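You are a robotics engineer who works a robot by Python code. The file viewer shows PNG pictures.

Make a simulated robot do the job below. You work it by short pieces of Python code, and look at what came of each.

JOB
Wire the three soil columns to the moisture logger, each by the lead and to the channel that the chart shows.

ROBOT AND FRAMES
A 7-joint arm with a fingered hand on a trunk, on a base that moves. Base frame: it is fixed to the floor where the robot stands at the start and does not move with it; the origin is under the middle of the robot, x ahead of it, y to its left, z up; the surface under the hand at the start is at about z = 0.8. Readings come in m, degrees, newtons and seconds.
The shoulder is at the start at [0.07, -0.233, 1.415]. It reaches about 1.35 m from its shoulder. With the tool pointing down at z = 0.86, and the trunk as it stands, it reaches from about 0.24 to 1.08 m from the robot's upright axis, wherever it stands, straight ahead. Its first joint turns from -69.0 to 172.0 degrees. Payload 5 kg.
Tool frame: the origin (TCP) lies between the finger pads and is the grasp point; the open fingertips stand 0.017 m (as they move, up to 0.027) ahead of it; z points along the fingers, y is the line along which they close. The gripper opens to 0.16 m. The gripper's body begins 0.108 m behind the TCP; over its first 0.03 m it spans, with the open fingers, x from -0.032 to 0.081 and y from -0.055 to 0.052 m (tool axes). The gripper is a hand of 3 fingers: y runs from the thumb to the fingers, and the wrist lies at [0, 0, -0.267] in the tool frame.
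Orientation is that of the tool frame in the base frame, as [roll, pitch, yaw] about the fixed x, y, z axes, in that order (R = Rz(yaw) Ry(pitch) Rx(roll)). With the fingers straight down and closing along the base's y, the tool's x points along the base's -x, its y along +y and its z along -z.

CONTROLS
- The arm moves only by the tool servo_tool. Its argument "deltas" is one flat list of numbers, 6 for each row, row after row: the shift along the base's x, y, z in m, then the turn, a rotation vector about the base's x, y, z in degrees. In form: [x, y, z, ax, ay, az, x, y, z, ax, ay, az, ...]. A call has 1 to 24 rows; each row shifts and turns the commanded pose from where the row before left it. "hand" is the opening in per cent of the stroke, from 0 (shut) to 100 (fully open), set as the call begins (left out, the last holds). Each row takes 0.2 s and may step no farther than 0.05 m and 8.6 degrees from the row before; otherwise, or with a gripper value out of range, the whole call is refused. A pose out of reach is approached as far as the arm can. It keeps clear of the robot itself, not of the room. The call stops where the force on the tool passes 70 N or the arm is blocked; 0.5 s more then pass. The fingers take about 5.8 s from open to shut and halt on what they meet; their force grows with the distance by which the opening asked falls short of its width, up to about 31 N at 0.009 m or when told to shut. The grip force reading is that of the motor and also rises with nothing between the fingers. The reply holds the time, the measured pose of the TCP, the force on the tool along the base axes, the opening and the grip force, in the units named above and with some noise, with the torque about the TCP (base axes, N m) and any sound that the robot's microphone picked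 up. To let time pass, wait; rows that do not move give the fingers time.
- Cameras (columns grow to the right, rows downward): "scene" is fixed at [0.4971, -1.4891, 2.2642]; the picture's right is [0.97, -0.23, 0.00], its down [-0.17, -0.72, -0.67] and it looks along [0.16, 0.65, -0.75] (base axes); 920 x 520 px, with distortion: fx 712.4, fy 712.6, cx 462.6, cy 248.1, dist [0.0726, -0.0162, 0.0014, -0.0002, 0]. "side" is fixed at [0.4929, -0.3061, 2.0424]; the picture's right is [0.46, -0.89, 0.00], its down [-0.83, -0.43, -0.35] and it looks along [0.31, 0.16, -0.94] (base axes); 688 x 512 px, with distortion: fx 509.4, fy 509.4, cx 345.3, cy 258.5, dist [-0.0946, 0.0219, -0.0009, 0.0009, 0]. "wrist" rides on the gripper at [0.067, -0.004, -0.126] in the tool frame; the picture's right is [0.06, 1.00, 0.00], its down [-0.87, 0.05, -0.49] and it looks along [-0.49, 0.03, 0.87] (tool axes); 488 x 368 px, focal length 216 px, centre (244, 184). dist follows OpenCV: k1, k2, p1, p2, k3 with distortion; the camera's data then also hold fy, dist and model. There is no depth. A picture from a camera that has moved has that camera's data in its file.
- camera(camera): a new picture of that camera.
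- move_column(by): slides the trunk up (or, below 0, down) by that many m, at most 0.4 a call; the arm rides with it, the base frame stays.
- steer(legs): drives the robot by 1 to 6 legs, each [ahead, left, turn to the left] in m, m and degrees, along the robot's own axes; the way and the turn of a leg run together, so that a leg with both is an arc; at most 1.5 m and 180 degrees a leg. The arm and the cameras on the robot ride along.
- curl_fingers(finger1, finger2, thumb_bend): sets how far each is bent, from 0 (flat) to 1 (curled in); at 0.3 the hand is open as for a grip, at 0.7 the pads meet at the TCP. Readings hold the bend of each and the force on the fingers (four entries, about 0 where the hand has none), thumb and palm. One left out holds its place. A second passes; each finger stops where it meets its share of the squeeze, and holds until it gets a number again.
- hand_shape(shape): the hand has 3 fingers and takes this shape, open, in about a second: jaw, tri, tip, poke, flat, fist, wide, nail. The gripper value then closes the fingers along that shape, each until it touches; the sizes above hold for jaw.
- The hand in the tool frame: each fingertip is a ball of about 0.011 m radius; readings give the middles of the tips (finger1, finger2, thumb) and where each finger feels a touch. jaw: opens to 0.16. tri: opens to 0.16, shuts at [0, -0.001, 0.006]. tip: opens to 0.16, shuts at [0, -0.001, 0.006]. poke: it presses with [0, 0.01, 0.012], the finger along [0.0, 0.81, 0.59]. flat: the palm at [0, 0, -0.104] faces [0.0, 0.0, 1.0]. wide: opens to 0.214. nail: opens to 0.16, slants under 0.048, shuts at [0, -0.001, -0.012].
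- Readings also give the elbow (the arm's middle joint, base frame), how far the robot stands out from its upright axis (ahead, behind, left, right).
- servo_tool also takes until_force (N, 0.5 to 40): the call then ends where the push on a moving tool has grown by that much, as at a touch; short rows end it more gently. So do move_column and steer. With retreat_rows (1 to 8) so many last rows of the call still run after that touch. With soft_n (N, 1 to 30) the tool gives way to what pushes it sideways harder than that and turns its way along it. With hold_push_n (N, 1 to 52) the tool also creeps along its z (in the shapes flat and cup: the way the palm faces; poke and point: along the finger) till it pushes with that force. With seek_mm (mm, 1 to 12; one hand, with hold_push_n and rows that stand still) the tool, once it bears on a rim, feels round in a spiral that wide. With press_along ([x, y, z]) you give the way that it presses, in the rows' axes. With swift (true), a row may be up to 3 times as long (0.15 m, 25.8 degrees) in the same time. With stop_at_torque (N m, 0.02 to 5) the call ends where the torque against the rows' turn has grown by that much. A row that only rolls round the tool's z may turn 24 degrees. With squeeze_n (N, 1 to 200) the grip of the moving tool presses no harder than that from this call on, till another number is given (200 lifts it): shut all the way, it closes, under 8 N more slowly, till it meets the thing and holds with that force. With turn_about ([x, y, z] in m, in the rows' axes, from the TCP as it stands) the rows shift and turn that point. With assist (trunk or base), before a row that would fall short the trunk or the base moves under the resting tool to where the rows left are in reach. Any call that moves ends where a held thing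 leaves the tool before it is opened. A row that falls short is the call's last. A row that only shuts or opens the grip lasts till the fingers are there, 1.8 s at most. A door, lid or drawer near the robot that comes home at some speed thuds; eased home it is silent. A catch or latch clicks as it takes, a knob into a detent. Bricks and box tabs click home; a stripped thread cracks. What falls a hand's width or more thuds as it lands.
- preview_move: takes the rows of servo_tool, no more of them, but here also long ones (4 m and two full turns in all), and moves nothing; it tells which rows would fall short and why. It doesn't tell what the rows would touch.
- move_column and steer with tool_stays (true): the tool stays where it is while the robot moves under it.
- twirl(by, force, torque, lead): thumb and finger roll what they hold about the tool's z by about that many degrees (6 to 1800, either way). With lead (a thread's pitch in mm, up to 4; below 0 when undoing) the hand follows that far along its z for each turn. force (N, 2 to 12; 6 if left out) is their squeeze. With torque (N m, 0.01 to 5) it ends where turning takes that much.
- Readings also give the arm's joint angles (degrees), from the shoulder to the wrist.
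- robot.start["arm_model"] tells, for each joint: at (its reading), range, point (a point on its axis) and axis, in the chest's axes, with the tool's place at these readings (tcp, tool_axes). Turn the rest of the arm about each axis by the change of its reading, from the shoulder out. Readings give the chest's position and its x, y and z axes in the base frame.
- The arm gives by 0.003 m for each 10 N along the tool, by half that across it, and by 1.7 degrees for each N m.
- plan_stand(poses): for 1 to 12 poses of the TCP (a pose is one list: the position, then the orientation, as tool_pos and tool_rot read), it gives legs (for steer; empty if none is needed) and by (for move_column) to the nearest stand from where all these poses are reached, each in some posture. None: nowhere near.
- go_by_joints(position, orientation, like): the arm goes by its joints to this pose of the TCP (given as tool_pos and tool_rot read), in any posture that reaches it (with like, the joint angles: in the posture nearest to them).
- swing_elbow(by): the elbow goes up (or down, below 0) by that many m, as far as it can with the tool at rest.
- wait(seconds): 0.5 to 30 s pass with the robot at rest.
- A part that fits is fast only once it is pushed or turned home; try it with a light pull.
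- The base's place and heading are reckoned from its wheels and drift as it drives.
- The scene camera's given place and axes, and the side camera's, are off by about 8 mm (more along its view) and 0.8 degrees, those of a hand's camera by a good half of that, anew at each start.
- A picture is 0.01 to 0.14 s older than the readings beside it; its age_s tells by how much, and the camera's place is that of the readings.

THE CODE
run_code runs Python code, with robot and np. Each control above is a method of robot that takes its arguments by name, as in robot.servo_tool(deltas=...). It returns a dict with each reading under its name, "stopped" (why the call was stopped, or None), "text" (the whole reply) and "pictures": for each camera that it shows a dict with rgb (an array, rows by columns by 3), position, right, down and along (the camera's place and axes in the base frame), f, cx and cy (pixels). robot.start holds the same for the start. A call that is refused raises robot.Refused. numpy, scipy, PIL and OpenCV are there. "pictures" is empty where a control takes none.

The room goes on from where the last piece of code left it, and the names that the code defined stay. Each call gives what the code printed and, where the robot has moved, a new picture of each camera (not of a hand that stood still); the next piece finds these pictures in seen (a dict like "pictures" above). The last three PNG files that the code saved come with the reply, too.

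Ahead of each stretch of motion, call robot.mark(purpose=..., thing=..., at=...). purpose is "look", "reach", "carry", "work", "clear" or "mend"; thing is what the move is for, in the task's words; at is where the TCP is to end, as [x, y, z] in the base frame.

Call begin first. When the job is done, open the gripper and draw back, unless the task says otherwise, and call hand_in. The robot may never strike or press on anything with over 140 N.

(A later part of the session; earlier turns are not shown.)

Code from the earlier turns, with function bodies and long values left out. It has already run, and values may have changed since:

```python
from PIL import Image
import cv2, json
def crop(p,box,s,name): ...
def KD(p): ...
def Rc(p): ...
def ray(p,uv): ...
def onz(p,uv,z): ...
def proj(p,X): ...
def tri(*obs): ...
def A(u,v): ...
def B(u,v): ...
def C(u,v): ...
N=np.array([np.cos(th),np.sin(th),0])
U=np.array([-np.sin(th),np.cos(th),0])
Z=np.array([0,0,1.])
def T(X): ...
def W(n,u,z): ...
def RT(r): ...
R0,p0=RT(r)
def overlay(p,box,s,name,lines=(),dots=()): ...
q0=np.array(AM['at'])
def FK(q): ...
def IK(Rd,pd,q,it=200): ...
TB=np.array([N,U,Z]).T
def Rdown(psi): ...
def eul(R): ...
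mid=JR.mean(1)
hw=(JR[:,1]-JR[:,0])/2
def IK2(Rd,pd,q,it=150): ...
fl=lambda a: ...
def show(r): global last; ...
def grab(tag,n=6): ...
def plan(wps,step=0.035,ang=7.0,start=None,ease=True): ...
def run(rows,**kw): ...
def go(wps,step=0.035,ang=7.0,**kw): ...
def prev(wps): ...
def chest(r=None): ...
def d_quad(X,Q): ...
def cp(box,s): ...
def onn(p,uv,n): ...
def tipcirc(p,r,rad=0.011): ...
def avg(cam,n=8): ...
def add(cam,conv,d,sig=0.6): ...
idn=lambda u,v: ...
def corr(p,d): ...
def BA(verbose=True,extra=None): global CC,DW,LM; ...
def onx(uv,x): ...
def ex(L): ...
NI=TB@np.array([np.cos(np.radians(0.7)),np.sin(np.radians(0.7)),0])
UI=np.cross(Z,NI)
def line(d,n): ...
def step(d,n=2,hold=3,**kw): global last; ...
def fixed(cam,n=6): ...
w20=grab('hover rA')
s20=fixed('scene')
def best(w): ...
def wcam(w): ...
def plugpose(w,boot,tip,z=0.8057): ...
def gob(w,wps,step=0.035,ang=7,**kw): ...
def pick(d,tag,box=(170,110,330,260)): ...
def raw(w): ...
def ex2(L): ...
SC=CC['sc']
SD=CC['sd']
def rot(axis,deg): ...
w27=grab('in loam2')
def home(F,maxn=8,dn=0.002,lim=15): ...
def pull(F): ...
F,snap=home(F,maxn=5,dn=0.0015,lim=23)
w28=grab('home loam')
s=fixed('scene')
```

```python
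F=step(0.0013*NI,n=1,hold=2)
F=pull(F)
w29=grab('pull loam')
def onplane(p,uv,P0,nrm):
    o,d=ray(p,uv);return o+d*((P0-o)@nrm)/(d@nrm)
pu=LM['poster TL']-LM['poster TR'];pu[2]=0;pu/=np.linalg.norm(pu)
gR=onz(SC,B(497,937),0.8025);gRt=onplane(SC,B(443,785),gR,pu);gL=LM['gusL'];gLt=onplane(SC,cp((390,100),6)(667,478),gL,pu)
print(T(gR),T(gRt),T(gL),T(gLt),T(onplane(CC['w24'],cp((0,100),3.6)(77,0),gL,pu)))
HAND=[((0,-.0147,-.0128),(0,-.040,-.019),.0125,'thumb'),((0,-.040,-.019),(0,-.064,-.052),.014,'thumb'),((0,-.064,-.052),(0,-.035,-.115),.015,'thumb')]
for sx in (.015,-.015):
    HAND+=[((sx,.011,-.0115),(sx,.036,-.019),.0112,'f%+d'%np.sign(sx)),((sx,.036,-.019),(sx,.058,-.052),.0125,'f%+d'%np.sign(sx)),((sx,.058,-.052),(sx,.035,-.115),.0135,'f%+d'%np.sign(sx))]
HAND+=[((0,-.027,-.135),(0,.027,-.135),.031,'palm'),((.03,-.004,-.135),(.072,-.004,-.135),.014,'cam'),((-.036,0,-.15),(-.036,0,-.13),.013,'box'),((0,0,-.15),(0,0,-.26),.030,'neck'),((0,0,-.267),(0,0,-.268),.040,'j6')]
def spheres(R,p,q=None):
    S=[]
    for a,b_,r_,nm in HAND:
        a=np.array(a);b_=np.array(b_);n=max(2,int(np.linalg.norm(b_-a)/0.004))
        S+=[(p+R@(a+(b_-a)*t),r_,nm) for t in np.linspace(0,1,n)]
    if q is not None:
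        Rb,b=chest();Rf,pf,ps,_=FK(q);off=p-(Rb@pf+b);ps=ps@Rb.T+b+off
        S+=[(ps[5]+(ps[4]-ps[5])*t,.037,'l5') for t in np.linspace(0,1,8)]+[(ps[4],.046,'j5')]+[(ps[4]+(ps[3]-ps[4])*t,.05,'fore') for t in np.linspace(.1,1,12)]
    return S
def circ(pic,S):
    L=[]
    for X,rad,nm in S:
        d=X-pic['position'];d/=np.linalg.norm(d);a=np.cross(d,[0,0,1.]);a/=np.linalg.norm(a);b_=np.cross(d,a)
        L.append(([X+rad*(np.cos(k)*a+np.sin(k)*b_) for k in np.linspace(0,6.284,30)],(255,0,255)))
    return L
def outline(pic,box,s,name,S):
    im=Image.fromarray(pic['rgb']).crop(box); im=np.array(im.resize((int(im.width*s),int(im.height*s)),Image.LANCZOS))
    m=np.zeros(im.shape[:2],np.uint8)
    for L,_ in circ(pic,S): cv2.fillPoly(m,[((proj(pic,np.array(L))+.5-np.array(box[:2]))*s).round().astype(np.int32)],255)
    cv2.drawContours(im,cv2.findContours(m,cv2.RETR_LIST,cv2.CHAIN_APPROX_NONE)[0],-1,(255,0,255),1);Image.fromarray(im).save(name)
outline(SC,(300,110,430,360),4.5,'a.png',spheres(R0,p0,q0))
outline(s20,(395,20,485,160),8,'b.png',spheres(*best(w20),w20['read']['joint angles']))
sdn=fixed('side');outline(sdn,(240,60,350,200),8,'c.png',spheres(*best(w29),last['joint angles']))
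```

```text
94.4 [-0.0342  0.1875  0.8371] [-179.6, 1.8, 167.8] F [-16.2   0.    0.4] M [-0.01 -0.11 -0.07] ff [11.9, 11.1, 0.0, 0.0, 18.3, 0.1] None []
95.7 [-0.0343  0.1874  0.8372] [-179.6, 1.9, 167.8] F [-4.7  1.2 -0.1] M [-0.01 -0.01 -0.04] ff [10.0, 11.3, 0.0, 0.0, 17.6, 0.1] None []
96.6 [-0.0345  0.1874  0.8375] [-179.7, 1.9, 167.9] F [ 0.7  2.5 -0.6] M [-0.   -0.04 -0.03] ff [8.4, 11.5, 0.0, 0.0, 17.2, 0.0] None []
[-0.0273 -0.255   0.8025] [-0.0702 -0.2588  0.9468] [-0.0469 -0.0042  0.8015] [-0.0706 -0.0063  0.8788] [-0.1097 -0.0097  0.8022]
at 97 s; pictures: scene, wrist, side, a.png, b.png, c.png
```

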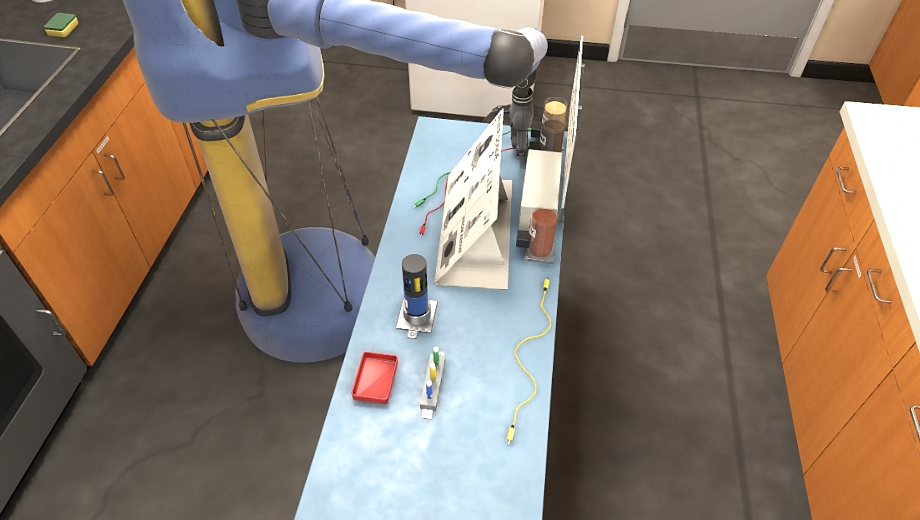

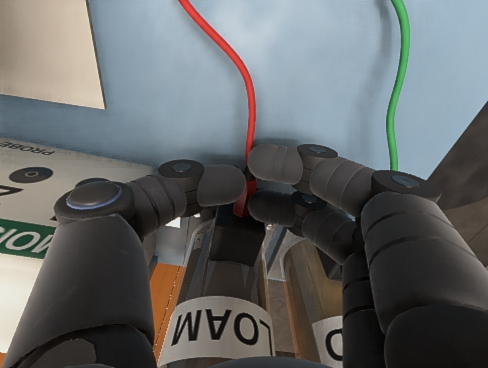

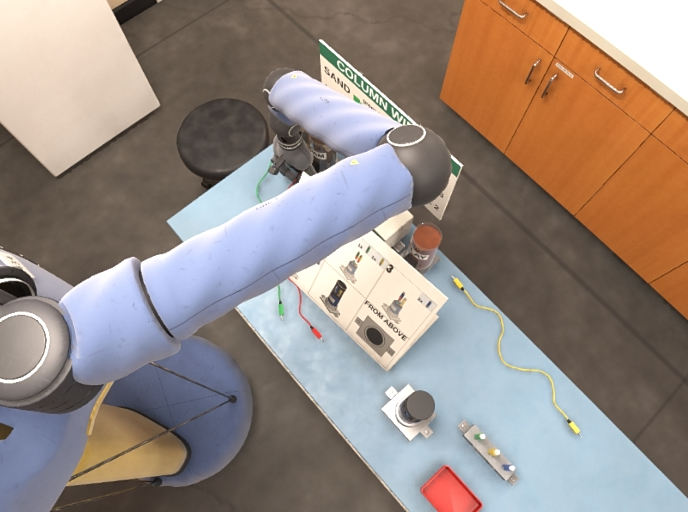

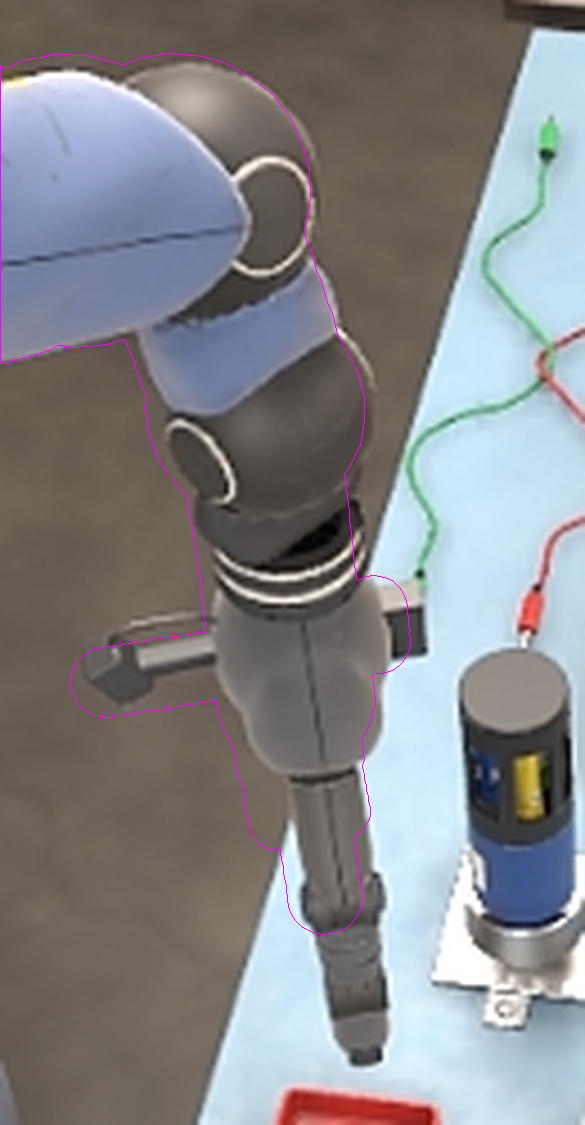

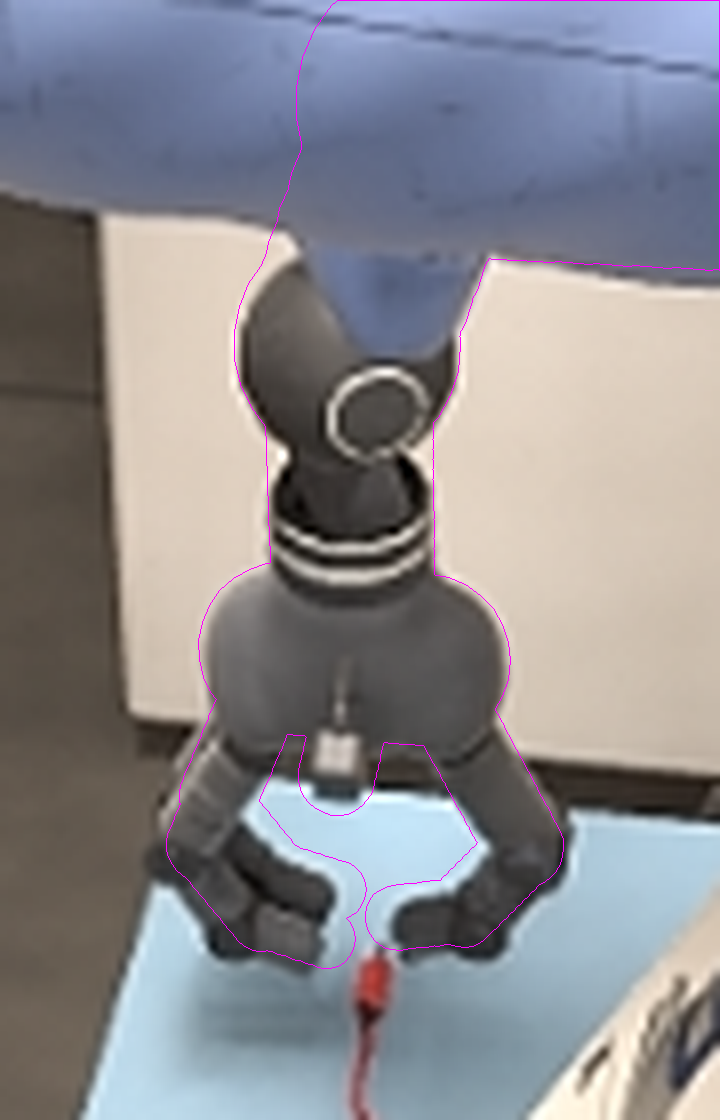

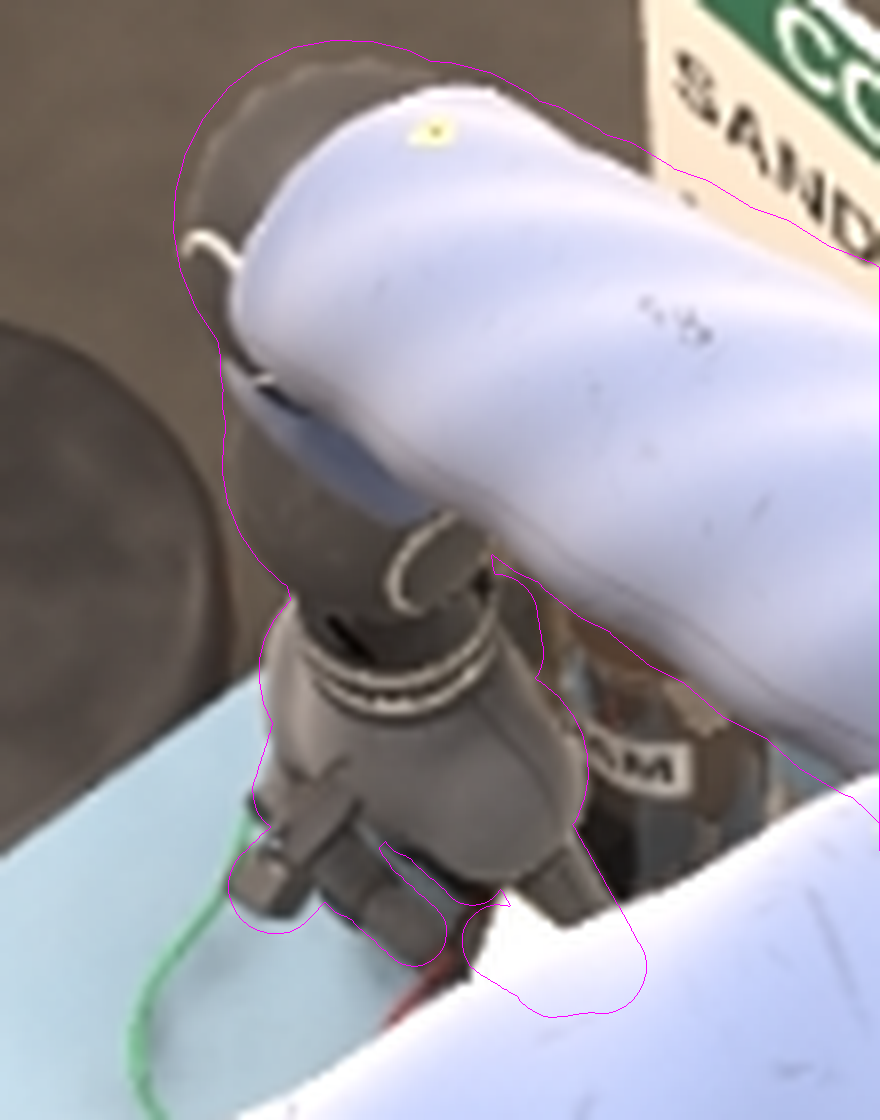

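```python
F=step(-0.0007*NI+0.0004*UI,n=1)
def d_poly(X,Q):
    Q=np.array(Q);nrm=np.cross(Q[1]-Q[0],Q[-1]-Q[0]);nrm/=np.linalg.norm(nrm)
    h=(X-Q[0])@nrm;ins=np.ones(len(X),bool);de=np.full(len(X),9.)
    for i in range(len(Q)):
        a=Q[i];e=Q[(i+1)%len(Q)]-a
        ins&=(np.cross(e,X-a)@nrm)>=0
        t=np.clip((X-a)@e/(e@e),0,1);de=np.minimum(de,np.linalg.norm(X-a-np.outer(t,e),axis=1))
    return np.where(ins,np.abs(h),de)
def d_box(X,lo,hi):
    q=np.maximum(np.array(lo)-X,X-np.array(hi));return np.linalg.norm(np.maximum(q,0),axis=1)+np.minimum(q.max(1),0)
def d_cyl(X,c,r_,z1):
    q=np.c_[np.linalg.norm(X[:,:2]-c,axis=1)-r_,X[:,2]-z1];return np.linalg.norm(np.maximum(q,0),axis=1)+np.minimum(q.max(1),0)
def d_seg(X,a,b_):
    a=np.array(a);e=np.array(b_)-a;t=np.clip((X-a)@e/(e@e),0,1);return np.linalg.norm(X-a-np.outer(t,e),axis=1)
def face(u): return -0.0056-0.0122*u
SOCK={'ch2':0.0547,'ch3':0.0175,'ch6':-0.094,'clay':-0.1913,'loam':0.189,'sand':0.279}
def sock(k): return W(face(SOCK[k]),SOCK[k],0.8415)
PQ=T(np.array([LM[k] for k in ('poster TL','poster TR','poster BR','poster BL')]))+[0.001,0,-0.001]
def gus(b_): b_=np.array(b_);return [b_,b_+[-0.062,-0.005,0.205],b_+[-0.175,-0.015,0]]
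def sh(X): Y=X.copy();Y[:,0]-=face(X[:,1]);return Y
OB={'poster':lambda X:d_poly(X,PQ)-0.002,'gusL':lambda X:d_poly(X,gus([-0.0469,-0.0055,0.8015]))-0.0015,'gusR':lambda X:d_poly(X,gus([-0.0273,-0.254,0.8025]))-0.0015,
'logger':lambda X:d_box(sh(X),(0,-.1195,0),(.1,.1175,.896)),'chart':lambda X:d_box(sh(X),(.107,-.19,.965),(.115,.237,1.21)),
'cols':lambda X:np.min([d_cyl(sh(X),(0.067,u),0.033,0.952) for u in (-.191,.189,.279)],0),
'blocks':lambda X:np.min([d_box(sh(X),(0,u-.016,.8255),(.04,u+.016,.8575)) for u in (-.191,.189,.279)],0),
'table':lambda X:X[:,2]-0.802,'sonde':lambda X:d_cyl(X,(-.226,-.462),.035,1.01)}
def clear(R,p,q=None,plugs=(),top=3):
    S=spheres(R,p,q);X=T(np.array([s[0] for s in S]));rr=np.array([s[1] for s in S]);out=[]
    ob=dict(OB)
    for k in plugs: ob['plug '+k]=lambda X,k=k:d_seg(X,T(sock(k)),T(sock(k)-0.028*NI))-0.0065
    for k,f in ob.items():
        d=f(X)-rr;i=d.argmin();out.append((round(float(d[i])*1000,1),k,S[i][2]))
    return sorted(out)[:top]
def inspose(k,front,roll,tilt,yaw=8,depth=0,tip=None):
    # roll>0: wrist leans to +u ; tilt>0: wrist leans to the logger
    R=rot(UI,tilt)@rot(NI,-roll)@Rdown(360.7-yaw if front else 180.7+yaw)
    if tip is None: tip=np.array([0.0412*(1 if front else -1),-0.0003-0.0414*np.sin(np.radians(yaw)),-0.004])
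    return R,sock(k)+depth*NI-R@tip
print(TB.T@inspose('ch3',1,30,5)[0][:,2])
for k,pl,fronts,rolls,tilts in [('ch3',(),(1,0),(0,30,45,55),(0,)),('ch2',('ch3',),(0,),(30,40),(0,)),('ch6',(),(1,),(0,15,25),(3,6,9)),('clay',('ch6',),(1,),(-30,25,30),(4,8,11))]:
  for f_ in fronts:
    for ro in rolls:
      for ti in tilts:
        print(k,'front' if f_ else 'behind',ro,ti,'|',clear(*inspose(k,f_,ro,ti,depth=-0.002),plugs=pl,top=2),'|',clear(*inspose(k,f_,ro,ti,depth=0.0135),plugs=pl,top=3))
```

```text
97.5 [-0.0356  0.1869  0.8382] [-179.6, 2.0, 167.8] F [ 4.7  1.5 -1.5] M [-0.    0.03 -0.07] ff [7.2, 10.9, 0.0, 0.1, 17.7, 0.0] None []
[-0.0694 -0.5009 -0.8627]
ch3 front 0 0 | [(-12.7, 'gusL', 'f-1'), (-2.4, 'poster', 'neck')] | [(-2.7, 'gusL', 'f-1'), (3.6, 'logger', 'f+1'), (13.1, 'poster', 'neck')]
ch3 front 30 0 | [(-12.0, 'gusL', 'f-1'), (18.8, 'table', 'thumb')] | [(0.0, 'gusL', 'f-1'), (3.6, 'logger', 'f+1'), (18.8, 'table', 'thumb')]
ch3 front 45 0 | [(-3.3, 'gusL', 'f-1'), (8.3, 'table', 'thumb')] | [(2.1, 'logger', 'palm'), (4.6, 'gusL', 'f-1'), (8.3, 'table', 'thumb')]
ch3 front 55 0 | [(0.3, 'table', 'thumb'), (3.0, 'gusL', 'f-1')] | [(0.3, 'table', 'thumb'), (0.4, 'logger', 'palm'), (9.1, 'gusL', 'f-1')]
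ch3 behind 0 0 | [(-7.1, 'poster', 'cam'), (-1.7, 'gusL', 'cam')] | [(-2.8, 'gusL', 'cam'), (3.6, 'logger', 'f-1'), (6.3, 'poster', 'cam')]
ch3 behind 30 0 | [(2.9, 'poster', 'cam'), (6.8, 'gusL', 'thumb')] | [(3.6, 'logger', 'f-1'), (16.3, 'poster', 'cam'), (20.2, 'gusL', 'thumb')]
ch3 behind 45 0 | [(10.7, 'gusL', 'thumb'), (10.7, 'table', 'f-1')] | [(3.6, 'logger', 'f-1'), (10.7, 'table', 'f-1'), (22.6, 'gusL', 'thumb')]
ch3 behind 55 0 | [(3.8, 'logger', 'box'), (4.5, 'table', 'f-1')] | [(1.9, 'logger', 'box'), (4.5, 'table', 'f-1'), (22.7, 'gusL', 'f+1')]
ch2 behind 30 0 | [(14.2, 'plug ch3', 'thumb'), (19.1, 'logger', 'f-1')] | [(3.6, 'logger', 'f-1'), (11.9, 'plug ch3', 'thumb'), (21.0, 'table', 'f-1')]
ch2 behind 40 0 | [(14.1, 'table', 'f-1'), (18.5, 'plug ch3', 'thumb')] | [(3.6, 'logger', 'f-1'), (14.1, 'table', 'f-1'), (16.2, 'plug ch3', 'thumb')]
ch6 front 0 3 | [(0.6, 'poster', 'neck'), (17.2, 'logger', 'thumb')] | [(1.7, 'logger', 'thumb'), (16.1, 'poster', 'neck'), (28.0, 'blocks', 'f+1')]
ch6 front 0 6 | [(11.8, 'poster', 'neck'), (14.4, 'logger', 'thumb')] | [(-1.1, 'logger', 'thumb'), (27.2, 'poster', 'neck'), (28.0, 'blocks', 'f+1')]
ch6 front 0 9 | [(11.5, 'logger', 'thumb'), (22.8, 'poster', 'neck')] | [(-3.9, 'logger', 'thumb'), (28.0, 'blocks', 'f+1'), (29.2, 'chart', 'cam')]
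ch6 front 15 3 | [(5.1, 'poster', 'neck'), (15.5, 'gusL', 'thumb')] | [(2.6, 'logger', 'thumb'), (20.4, 'poster', 'neck'), (29.3, 'gusL', 'thumb')]
ch6 front 15 6 | [(15.4, 'logger', 'thumb'), (16.2, 'poster', 'neck')] | [(-0.1, 'logger', 'thumb'), (31.3, 'gusL', 'thumb'), (31.5, 'poster', 'neck')]
ch6 front 15 9 | [(12.6, 'logger', 'thumb'), (19.4, 'gusL', 'thumb')] | [(-2.9, 'logger', 'thumb'), (29.6, 'chart', 'cam'), (33.3, 'gusL', 'thumb')]
ch6 front 25 3 | [(4.1, 'poster', 'j6'), (9.9, 'gusL', 'thumb')] | [(2.9, 'logger', 'f+1'), (18.6, 'poster', 'j6'), (23.9, 'gusL', 'thumb')]
ch6 front 25 6 | [(11.2, 'gusL', 'thumb'), (16.2, 'logger', 'thumb')] | [(0.7, 'logger', 'thumb'), (25.3, 'gusL', 'thumb'), (26.3, 'table', 'thumb')]
ch6 front 25 9 | [(12.6, 'gusL', 'thumb'), (13.3, 'logger', 'thumb')] | [(-2.1, 'logger', 'thumb'), (26.8, 'gusL', 'thumb'), (28.1, 'table', 'thumb')]
clay front -30 4 | [(-19.1, 'poster', 'j6'), (-12.1, 'gusR', 'f-1')] | [(-13.2, 'gusR', 'f-1'), (-4.9, 'poster', 'j6'), (3.6, 'blocks', 'f+1')]
clay front -30 8 | [(-12.1, 'gusR', 'f-1'), (-3.9, 'poster', 'j6')] | [(-13.3, 'gusR', 'f-1'), (3.4, 'blocks', 'f+1'), (10.9, 'poster', 'j6')]
clay front -30 11 | [(-12.2, 'gusR', 'f-1'), (7.7, 'poster', 'j6')] | [(-13.4, 'gusR', 'f-1'), (3.1, 'blocks', 'f+1'), (19.7, 'cols', 'palm')]
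clay front 25 4 | [(1.8, 'poster', 'j6'), (6.6, 'plug ch6', 'thumb')] | [(2.6, 'logger', 'thumb'), (2.7, 'blocks', 'f+1'), (6.0, 'plug ch6', 'thumb')]
clay front 25 8 | [(7.8, 'plug ch6', 'thumb'), (8.3, 'cols', 'cam')] | [(-1.2, 'logger', 'thumb'), (1.6, 'blocks', 'f+1'), (4.4, 'cols', 'cam')]
clay front 25 11 | [(5.7, 'cols', 'cam'), (8.8, 'plug ch6', 'thumb')] | [(-3.9, 'logger', 'thumb'), (0.8, 'blocks', 'f+1'), (3.4, 'cols', 'cam')]
clay front 30 4 | [(-1.2, 'poster', 'j6'), (1.6, 'plug ch6', 'thumb')] | [(0.8, 'plug ch6', 'thumb'), (2.6, 'blocks', 'f+1'), (3.0, 'logger', 'thumb')]
clay front 30 8 | [(2.6, 'plug ch6', 'thumb'), (14.7, 'logger', 'thumb')] | [(-0.7, 'logger', 'thumb'), (1.6, 'blocks', 'f+1'), (2.1, 'plug ch6', 'thumb')]
clay front 30 11 | [(3.5, 'plug ch6', 'thumb'), (11.8, 'logger', 'thumb')] | [(-3.4, 'logger', 'thumb'), (0.8, 'blocks', 'f+1'), (3.1, 'plug ch6', 'thumb')]
at 98 s; pictures: scene, wrist, side
```

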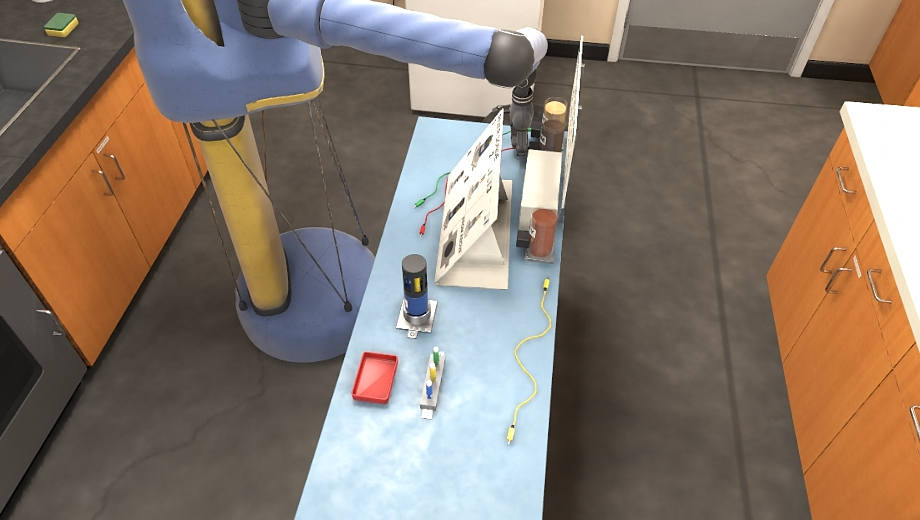

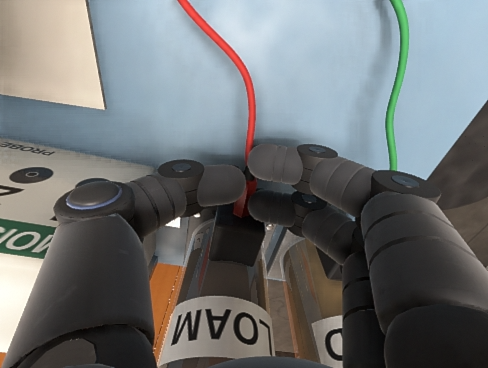

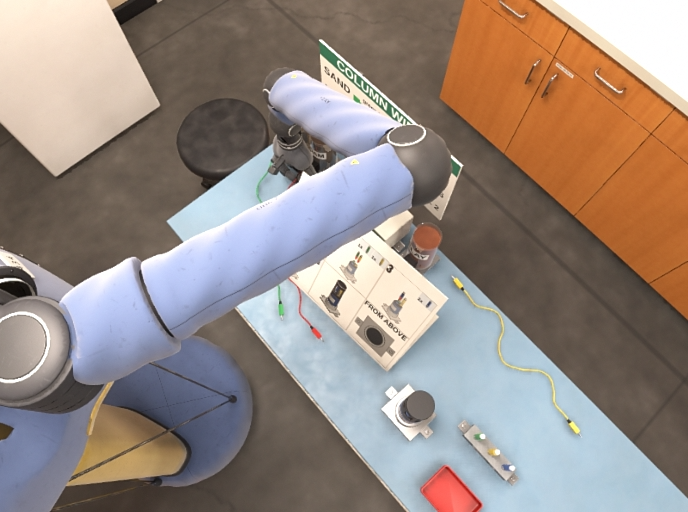

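```python
sdn=fixed('side');sn=fixed('scene')
crop(sdn,(260,280,340,350),10,'a.png');crop(sn,(405,165,460,250),11,'b.png')
print('gB',T(onz(SD,(281,303),.8057)),T(onz(SD,(283,321),.8057)),'rB',T(onz(SD,(312,327),.8057)),T(onz(SD,(325.5,342),.8057)))
Rb0,b0=chest()
PS=[('gB',Rdown(55),W(-.33,-.06,.80)),('ch3',*inspose('ch3',0,40,0)),('yA',Rdown(280),W(.09,-.32,.80)),('ch2',*inspose('ch2',0,27,0)),('yB',Rdown(270),W(.04,-.5,.80)),('clay',*inspose('clay',1,25,6)),('rB',Rdown(265),W(-.27,-.16,.80)),('ch6',*inspose('ch6',1,12,5))]
seed7=[170,90,-60,80,-80,-120,-40,-110]
for du,dn,dz,dh in [(0,0,0,0),(0,0,.12,0),(.2,0,0,0),(.3,0,0,0),(.3,0,.08,0),(.3,0,0,-20),(.22,-.06,.08,0)]:
    b=b0+du*U+dn*N+dz*Z;Rb=rot(Z,dh)@Rb0;print(du,dn,dz,dh)
    for (nme,R,p),j7 in zip(PS,seed7):
        q,e=IK2(Rb.T@R,Rb.T@(p-b),[80,60,-110,105,-60,-10,j7],it=100);print('  ',nme,q.round(0),round(e,4),T(Rb@FK(q)[2][3]+b).round(2),np.abs((q-mid)/hw).max().round(2))
```

```text
gB [-0.2869 -0.0537  0.8057] [-0.3119 -0.0937  0.8057] rB [-0.2665 -0.1526  0.8057] [-0.2652 -0.2033  0.8057]
0 0 0 0
   gB [  63.   66. -105.  137.  -68.  -37.  213.] 0.0 [-0.22 -0.46  1.29] 1.24
   ch3 [  97.   18. -145.   96.  -77.    6.   87.] 0.0 [-0.07 -0.01  1.45] 0.98
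   yA [  73.   73. -101.   82.  -63.   -1.  -68.] 0.0 [-0.25 -0.5   1.35] 0.75
   ch2 [  97.   26. -136.  100.  -73.    1.   85.] 0.0 [-0.06 -0.09  1.45] 0.93
   yB [ 64.  83. -94.  78. -60.   3. -72.] 0.0 [-0.33 -0.56  1.37] 0.71
   clay [  97.   53. -135.  104.  -76.   -8. -101.] 0.0 [-0.13 -0.35  1.44] 0.92
   rB [ 57.  80. -97. 132. -62. -29. -18.] 0.0 [-0.31 -0.55  1.34] 0.83
   ch6 [  93.   55. -125.  106.  -71.   -6. -101.] 0.0 [-0.13 -0.36  1.42] 0.85
0 0 0.12 0
   gB [ 19.  61. -63. 124. -70. -45. 194.] 0.0 [-0.34 -0.48  1.26] 1.13
   ch3 [  84.   17. -141.   84.  -77.    0.   84.] 0.0 [-0.07 -0.01  1.45] 0.96
   yA [ 59.  66. -95.  73. -55.  -2. -71.] 0.0 [-0.23 -0.46  1.41] 0.65
   ch2 [  84.   25. -132.   89.  -73.   -6.   81.] 0.0 [-0.07 -0.09  1.46] 0.9
   yB [ 52.  75. -92.  68. -50.   5. -73.] 0.0 [-0.29 -0.53  1.43] 0.63
   clay [  81.   51. -126.   94.  -73.  -14. -105.] 0.0 [-0.12 -0.33  1.46] 0.86
   rB [ 42.  74. -93. 120. -50. -34. -28.] 0.0 [-0.3  -0.52  1.4 ] 0.67
   ch6 [  77.   53. -116.   97.  -67.  -12. -106.] 0.0 [-0.13 -0.34  1.44] 0.8
0.2 0 0 0
   gB [ 46.  93. -95. 134. -48. -30. 176.] 0.0 [-0.41 -0.4   1.41] 1.03
   ch3 [  97.   38. -145.  104.  -79.   -9.   79.] 0.0 [-0.08 -0.02  1.45] 0.99
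   yA [ 68.  78. -98.  67. -61.   7. -87.] 0.0 [-0.29 -0.33  1.36] 0.73
   ch2 [  97.   48. -136.  107.  -76.  -12.   73.] 0.0 [-0.1  -0.1   1.44] 0.93
   yB [ 61.  81. -96.  51. -59.  18. -92.] 0.0 [-0.32 -0.35  1.36] 0.7
   clay [  93.   74. -127.  100.  -79.  -17. -123.] 0.0 [-0.25 -0.3   1.41] 0.94
   rB [ 47.  99. -95. 124. -45. -18. -46.] 0.0 [-0.45 -0.42  1.45] 0.71
   ch6 [  89.   75. -118.  104.  -74.  -11. -121.] 0.0 [-0.25 -0.31  1.4 ] 0.88
0.3 0 0 0
   gB [  48.  102. -102.  128.  -40.  -22.  162.] 0.0 [-0.47 -0.32  1.47] 0.94
   ch3 [  97.   50. -145.  104.  -80.  -17.   71.] 0.0 [-0.11 -0.02  1.44] 0.98
   yA [ 66.  77. -99.  54. -61.  14. -97.] 0.0 [-0.28 -0.23  1.35] 0.72
   ch2 [  96.   59. -134.  107.  -77.  -18.   64.] 0.0 [-0.16 -0.1   1.43] 0.92
   yB [  62.   71. -114.   24.  -54.   40.  -99.] 0.0 [-0.26 -0.2   1.3 ] 0.78
   clay [  84.   82. -115.   94.  -78.  -20. -136.] 0.0 [-0.31 -0.25  1.39] 0.93
   rB [ 46. 105. -98. 117. -39. -11. -56.] 0.0 [-0.48 -0.33  1.49] 0.67
   ch6 [  81.   82. -109.   99.  -74.  -12. -133.] 0.0 [-0.31 -0.25  1.39] 0.88
0.3 0 0.08 0
   gB [ 36.  95. -98. 122. -30. -24. 160.] 0.0 [-0.42 -0.31  1.5 ] 0.93
   ch3 [  86.   49. -138.   97.  -78.  -21.   69.] 0.0 [-0.11 -0.01  1.45] 0.94
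   yA [ 57.  72. -97.  46. -54.  18. -97.] 0.0 [-0.26 -0.2   1.38] 0.66
   ch2 [  84.   58. -127.  101.  -74.  -22.   61.] 0.0 [-0.15 -0.09  1.44] 0.88
   yB [  52.   65. -126.   18.  -30.   52.  -77.] 0.0 [-0.25 -0.17  1.32] 0.86
   clay [  71.   78. -109.   88.  -71.  -21. -137.] 0.0 [-0.28 -0.23  1.44] 0.84
   rB [ 36.  97. -96. 111. -30. -12. -56.] 0.0 [-0.43 -0.31  1.53] 0.66
   ch6 [  69.   78. -104.   94.  -67.  -13. -135.] 0.0 [-0.29 -0.23  1.44] 0.79
0.3 0 0 -20
   gB [ 57.  80. -93. 124. -63. -23. 166.] 0.0 [-0.56 -0.37  1.35] 0.96
   ch3 [  96.   23. -143.   95.  -77.  -10.   67.] 0.0 [-0.16  0.    1.44] 0.97
   yA [  78.   49. -110.   41.  -64.   16. -100.] 0.0 [-0.29 -0.21  1.32] 0.76
   ch2 [  96.   31. -134.   98.  -74.  -11.   61.] 0.0 [-0.19 -0.07  1.44] 0.91
   yB [  75.   44. -146.   16.  -41.   54.  -83.] 0.0 [-0.28 -0.18  1.28] 0.99
   clay [  94.   51. -129.   87.  -74.  -12. -134.] 0.0 [-0.3  -0.23  1.42] 0.88
   rB [ 63.  83. -95. 112. -61. -15. -56.] 0.0 [-0.58 -0.37  1.37] 0.72
   ch6 [  92.   53. -123.   91.  -70.   -5. -132.] 0.0 [-0.31 -0.23  1.41] 0.84
0.22 -0.06 0.08 0
   gB [ 38.  87. -90. 121. -43. -26. 170.] 0.0 [-0.43 -0.37  1.45] 0.99
   ch3 [  87.   39. -139.   88.  -78.  -13.   68.] 0.0 [-0.14 -0.    1.45] 0.94
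   yA [ 62.  65. -99.  43. -57.  16. -94.] 0.0 [-0.28 -0.23  1.37] 0.68
   ch2 [  86.   48. -128.   93.  -74.  -15.   62.] 0.0 [-0.17 -0.08  1.44] 0.88
   yB [  58.   62. -123.   20.  -41.   46.  -83.] 0.0 [-0.28 -0.22  1.33] 0.84
   clay [  79.   68. -118.   84.  -72.  -16. -131.] 0.0 [-0.27 -0.24  1.44] 0.86
   rB [ 42.  91. -93. 111. -41. -15. -50.] 0.0 [-0.45 -0.38  1.48] 0.64
   ch6 [  77.   69. -111.   89.  -68.  -10. -130.] 0.0 [-0.28 -0.25  1.43] 0.81
at 98 s; pictures: a.png, b.png
```

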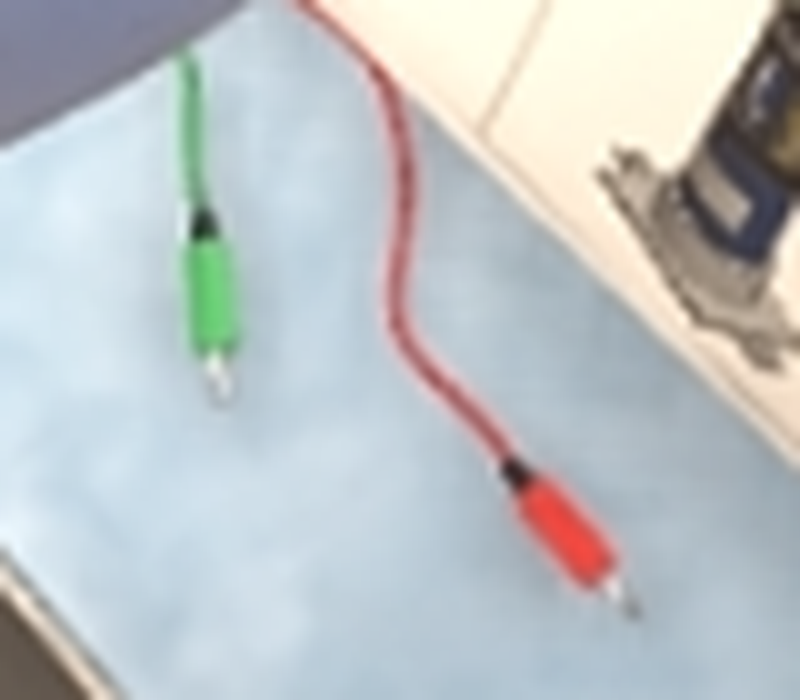

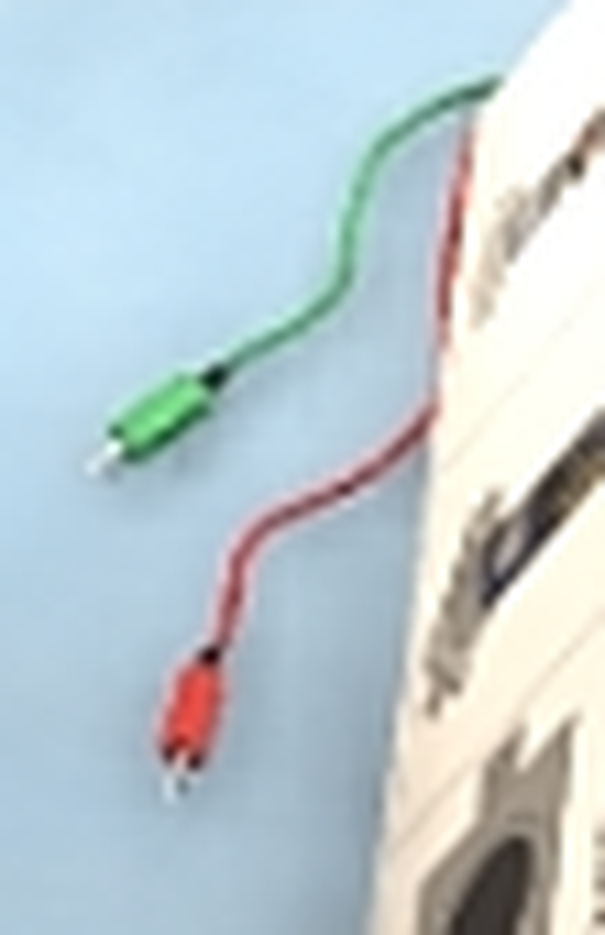

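```python
c=cp((370,250),4);a=onz(SD,c(792,680),.8057);b_=onz(SD,c(846,747),.8057);ay=(b_-a)/np.linalg.norm(b_-a);print(T(a),T(b_),np.degrees(np.arctan2(ay@U,ay@N)))
yB=a+0.009*ay;psiy=np.degrees(np.arctan2(ay@U,ay@N))%360
R,p=RT(last)
wp1=[(p+0.035*Z-0.008*NI,R),(W(-.045,.18,1.0),Rdown(188)),(W(-.025,.09,1.09),Rdown(188)),(W(-.02,-.10,1.10),Rdown(190))]
wp2=[(W(0.0,-.36,1.09),Rdown(215)),(W(.03,-.62,.93),Rdown(250)),(np.r_[yB[:2],0.835],Rdown(psiy))]
prev(wp1+wp2+[(np.r_[yB[:2],0.795],Rdown(psiy))])
def check(wps,start=None,plugs=(),q=None,**kw):
    rows,Pp,Rr=plan(wps,start=start,step=0.01,ang=3);worst={}
    q=np.array(last['joint angles'] if q is None else q,float);Rb,b=chest()
    for p_,R_ in zip(Pp,Rr.as_matrix()):
        q,e=IK(Rb.T@R_,Rb.T@(p_-b),q,it=6)
        for d,k,nm in clear(R_,p_,q,plugs,top=9):
            if d<worst.get(k,(40,))[0]: worst[k]=(d,nm,T(p_).round(3).tolist())
    print(worst,q.round(0))
check(wp1+wp2)
```

```text
[ 0.0485 -0.7233  0.8057] [ 0.044  -0.771   0.8057] -95.44288586221228
would fall short: row 5, 6, 7 (row 5: joint 3, 5 at its end (1 is at the shoulder); short by 0.079 m and 8.0 degrees; another posture of the arm reaches the last pose; with assist the robot looks for a place from which the rows are in reach)
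fingertips at the last pose, as now bent (base frame): [[0.781, -0.761, 0.807], [0.792, -0.733, 0.806], [0.808, -0.757, 0.808]]
{'blocks': (3.8, 'f-1', [-0.036, 0.187, 0.838]), 'logger': (5.9, 'thumb', [-0.036, 0.187, 0.838]), 'cols': (22.5, 'box', [-0.036, 0.187, 0.838]), 'table': (33.3, 'f+1', [0.048, -0.732, 0.835]), 'poster': (36.5, 'f+1', [0.0, -0.365, 1.09])} [  92.   79. -139.   49.  -52.   29.  -82.]
at 98 s; pictures: scene, wrist, side
```

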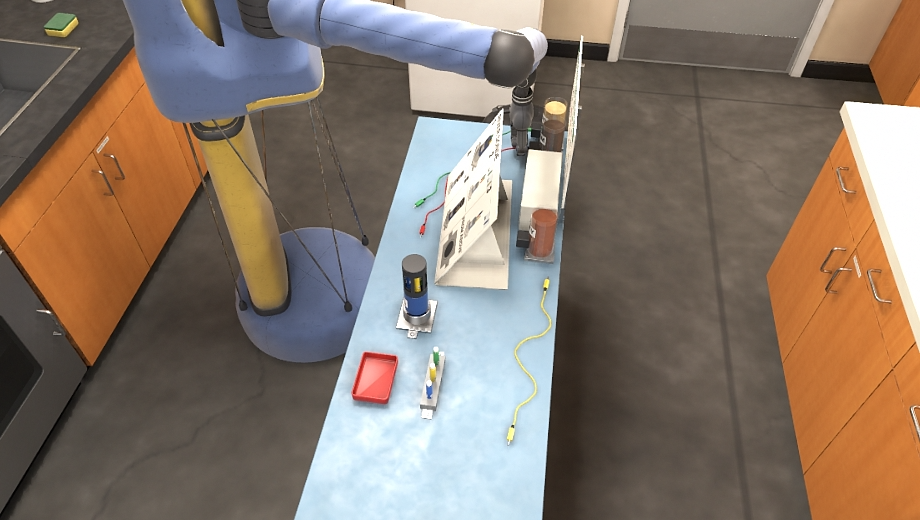

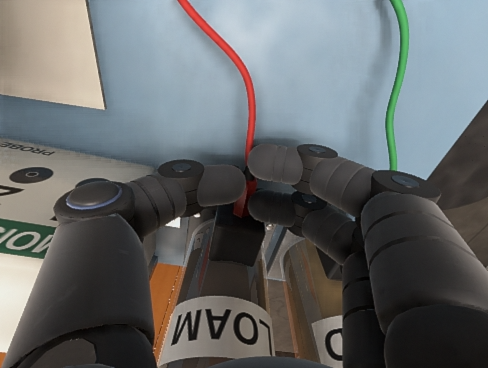

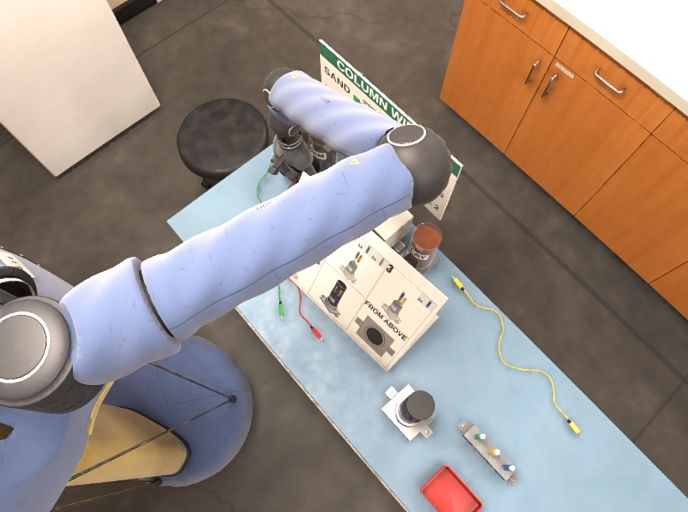

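```python
wp1=[(p+0.035*Z-0.008*NI,R),(W(-.03,.175,.96),Rdown(185)),(W(0.0,.08,.98),Rdown(183)),(W(0.002,-.125,.98),Rdown(183))]
wp2=[(W(0.012,-.28,.98),Rdown(185)),(W(0.025,-.43,.95),Rdown(195)),(W(.04,-.64,.88),Rdown(245)),(np.r_[yB[:2],0.835],Rdown(psiy))]
prev(wp1+wp2+[(np.r_[yB[:2],0.795],Rdown(psiy))])
check(wp1+wp2)
```

```text
every row is in reach
fingertips at the last pose, as now bent (base frame): [[0.781, -0.761, 0.807], [0.792, -0.733, 0.806], [0.808, -0.757, 0.808]]
{'blocks': (3.8, 'f-1', [-0.036, 0.187, 0.838]), 'logger': (5.9, 'thumb', [-0.036, 0.187, 0.838]), 'cols': (22.5, 'box', [-0.036, 0.187, 0.838]), 'table': (33.3, 'f+1', [0.048, -0.732, 0.835]), 'poster': (29.6, 'f+1', [0.02, -0.378, 0.964])} [  91.   79. -137.   49.  -52.   29.  -83.]
at 98 s; pictures: scene, wrist, side
```

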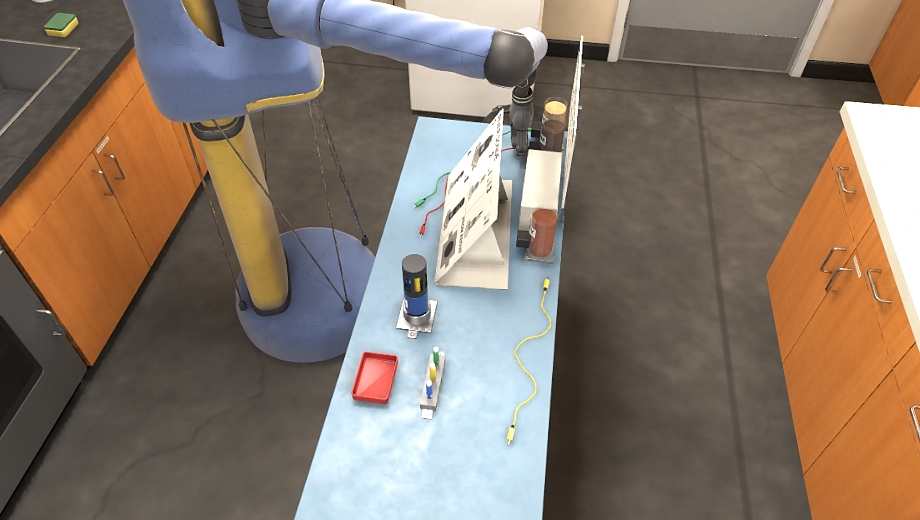

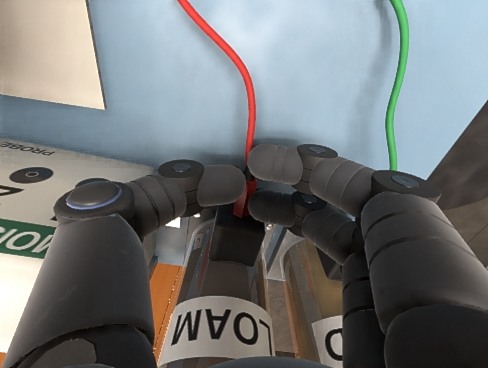

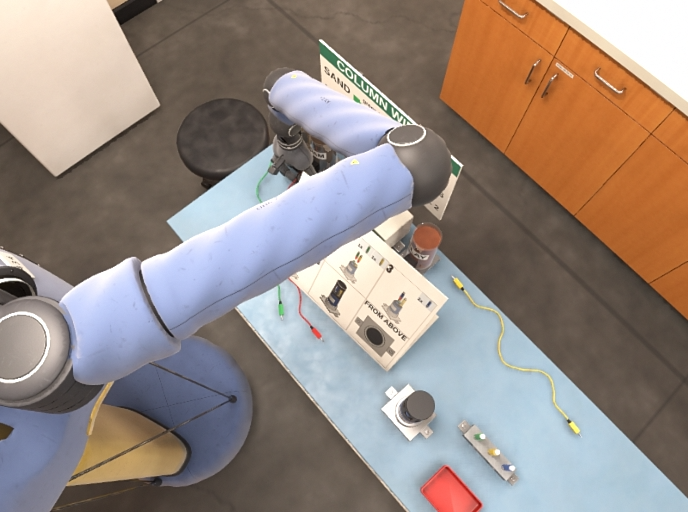

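```python
robot.mark(purpose='clear',thing='red lead',at=fl(wp1[0][0]))
r=run(line(0.0008*NI,1),hand=14)
if r['finger_gap']<0.016: r=run(np.zeros((1,6)))
robot.mark(purpose='reach',thing='yellow lead',at=fl(np.r_[yB[:2],0.799]))
r=go(wp1,step=0.028)
w30=grab('over ch6');crop(w30,(120,70,440,180),4.5,'a.png');crop(w30,(160,90,320,160),9,'b.png')
sdn=fixed('side');crop(sdn,(210,95,385,320),5,'c.png')
```

```text
t 98.9 T [-0.036   0.1876  0.8371] rot [-179.6, 2.0, 167.9] F(n,u,z) [ 0.3 -0.2 -0.4] gap 0.021 grip 0.1 stop None
   q [90.0, 35.8, -118.0, 102.6, -62.7, -8.1, 78.4] ff [0.0, 0.1, 0.0, 0.0, 0.1, 0.1] {"joints allow a turn about the tool's z of": [100.0, -260.0]}
t 102.9 T [ 0.0043 -0.1249  0.9807] rot [179.7, 0.0, 161.4] F(n,u,z) [0.4 0.4 0.6] gap 0.0213 grip 0.0 stop None
   q [105.2, 68.5, -118.9, 111.1, -74.2, -0.3, 60.7] ff [0.0, 0.0, 0.1, 0.1, 0.0, 0.1] {"joints allow a turn about the tool's z of": [110.0, -230.0]}
at 103 s; pictures: scene, wrist, side, a.png, b.png, c.png
```

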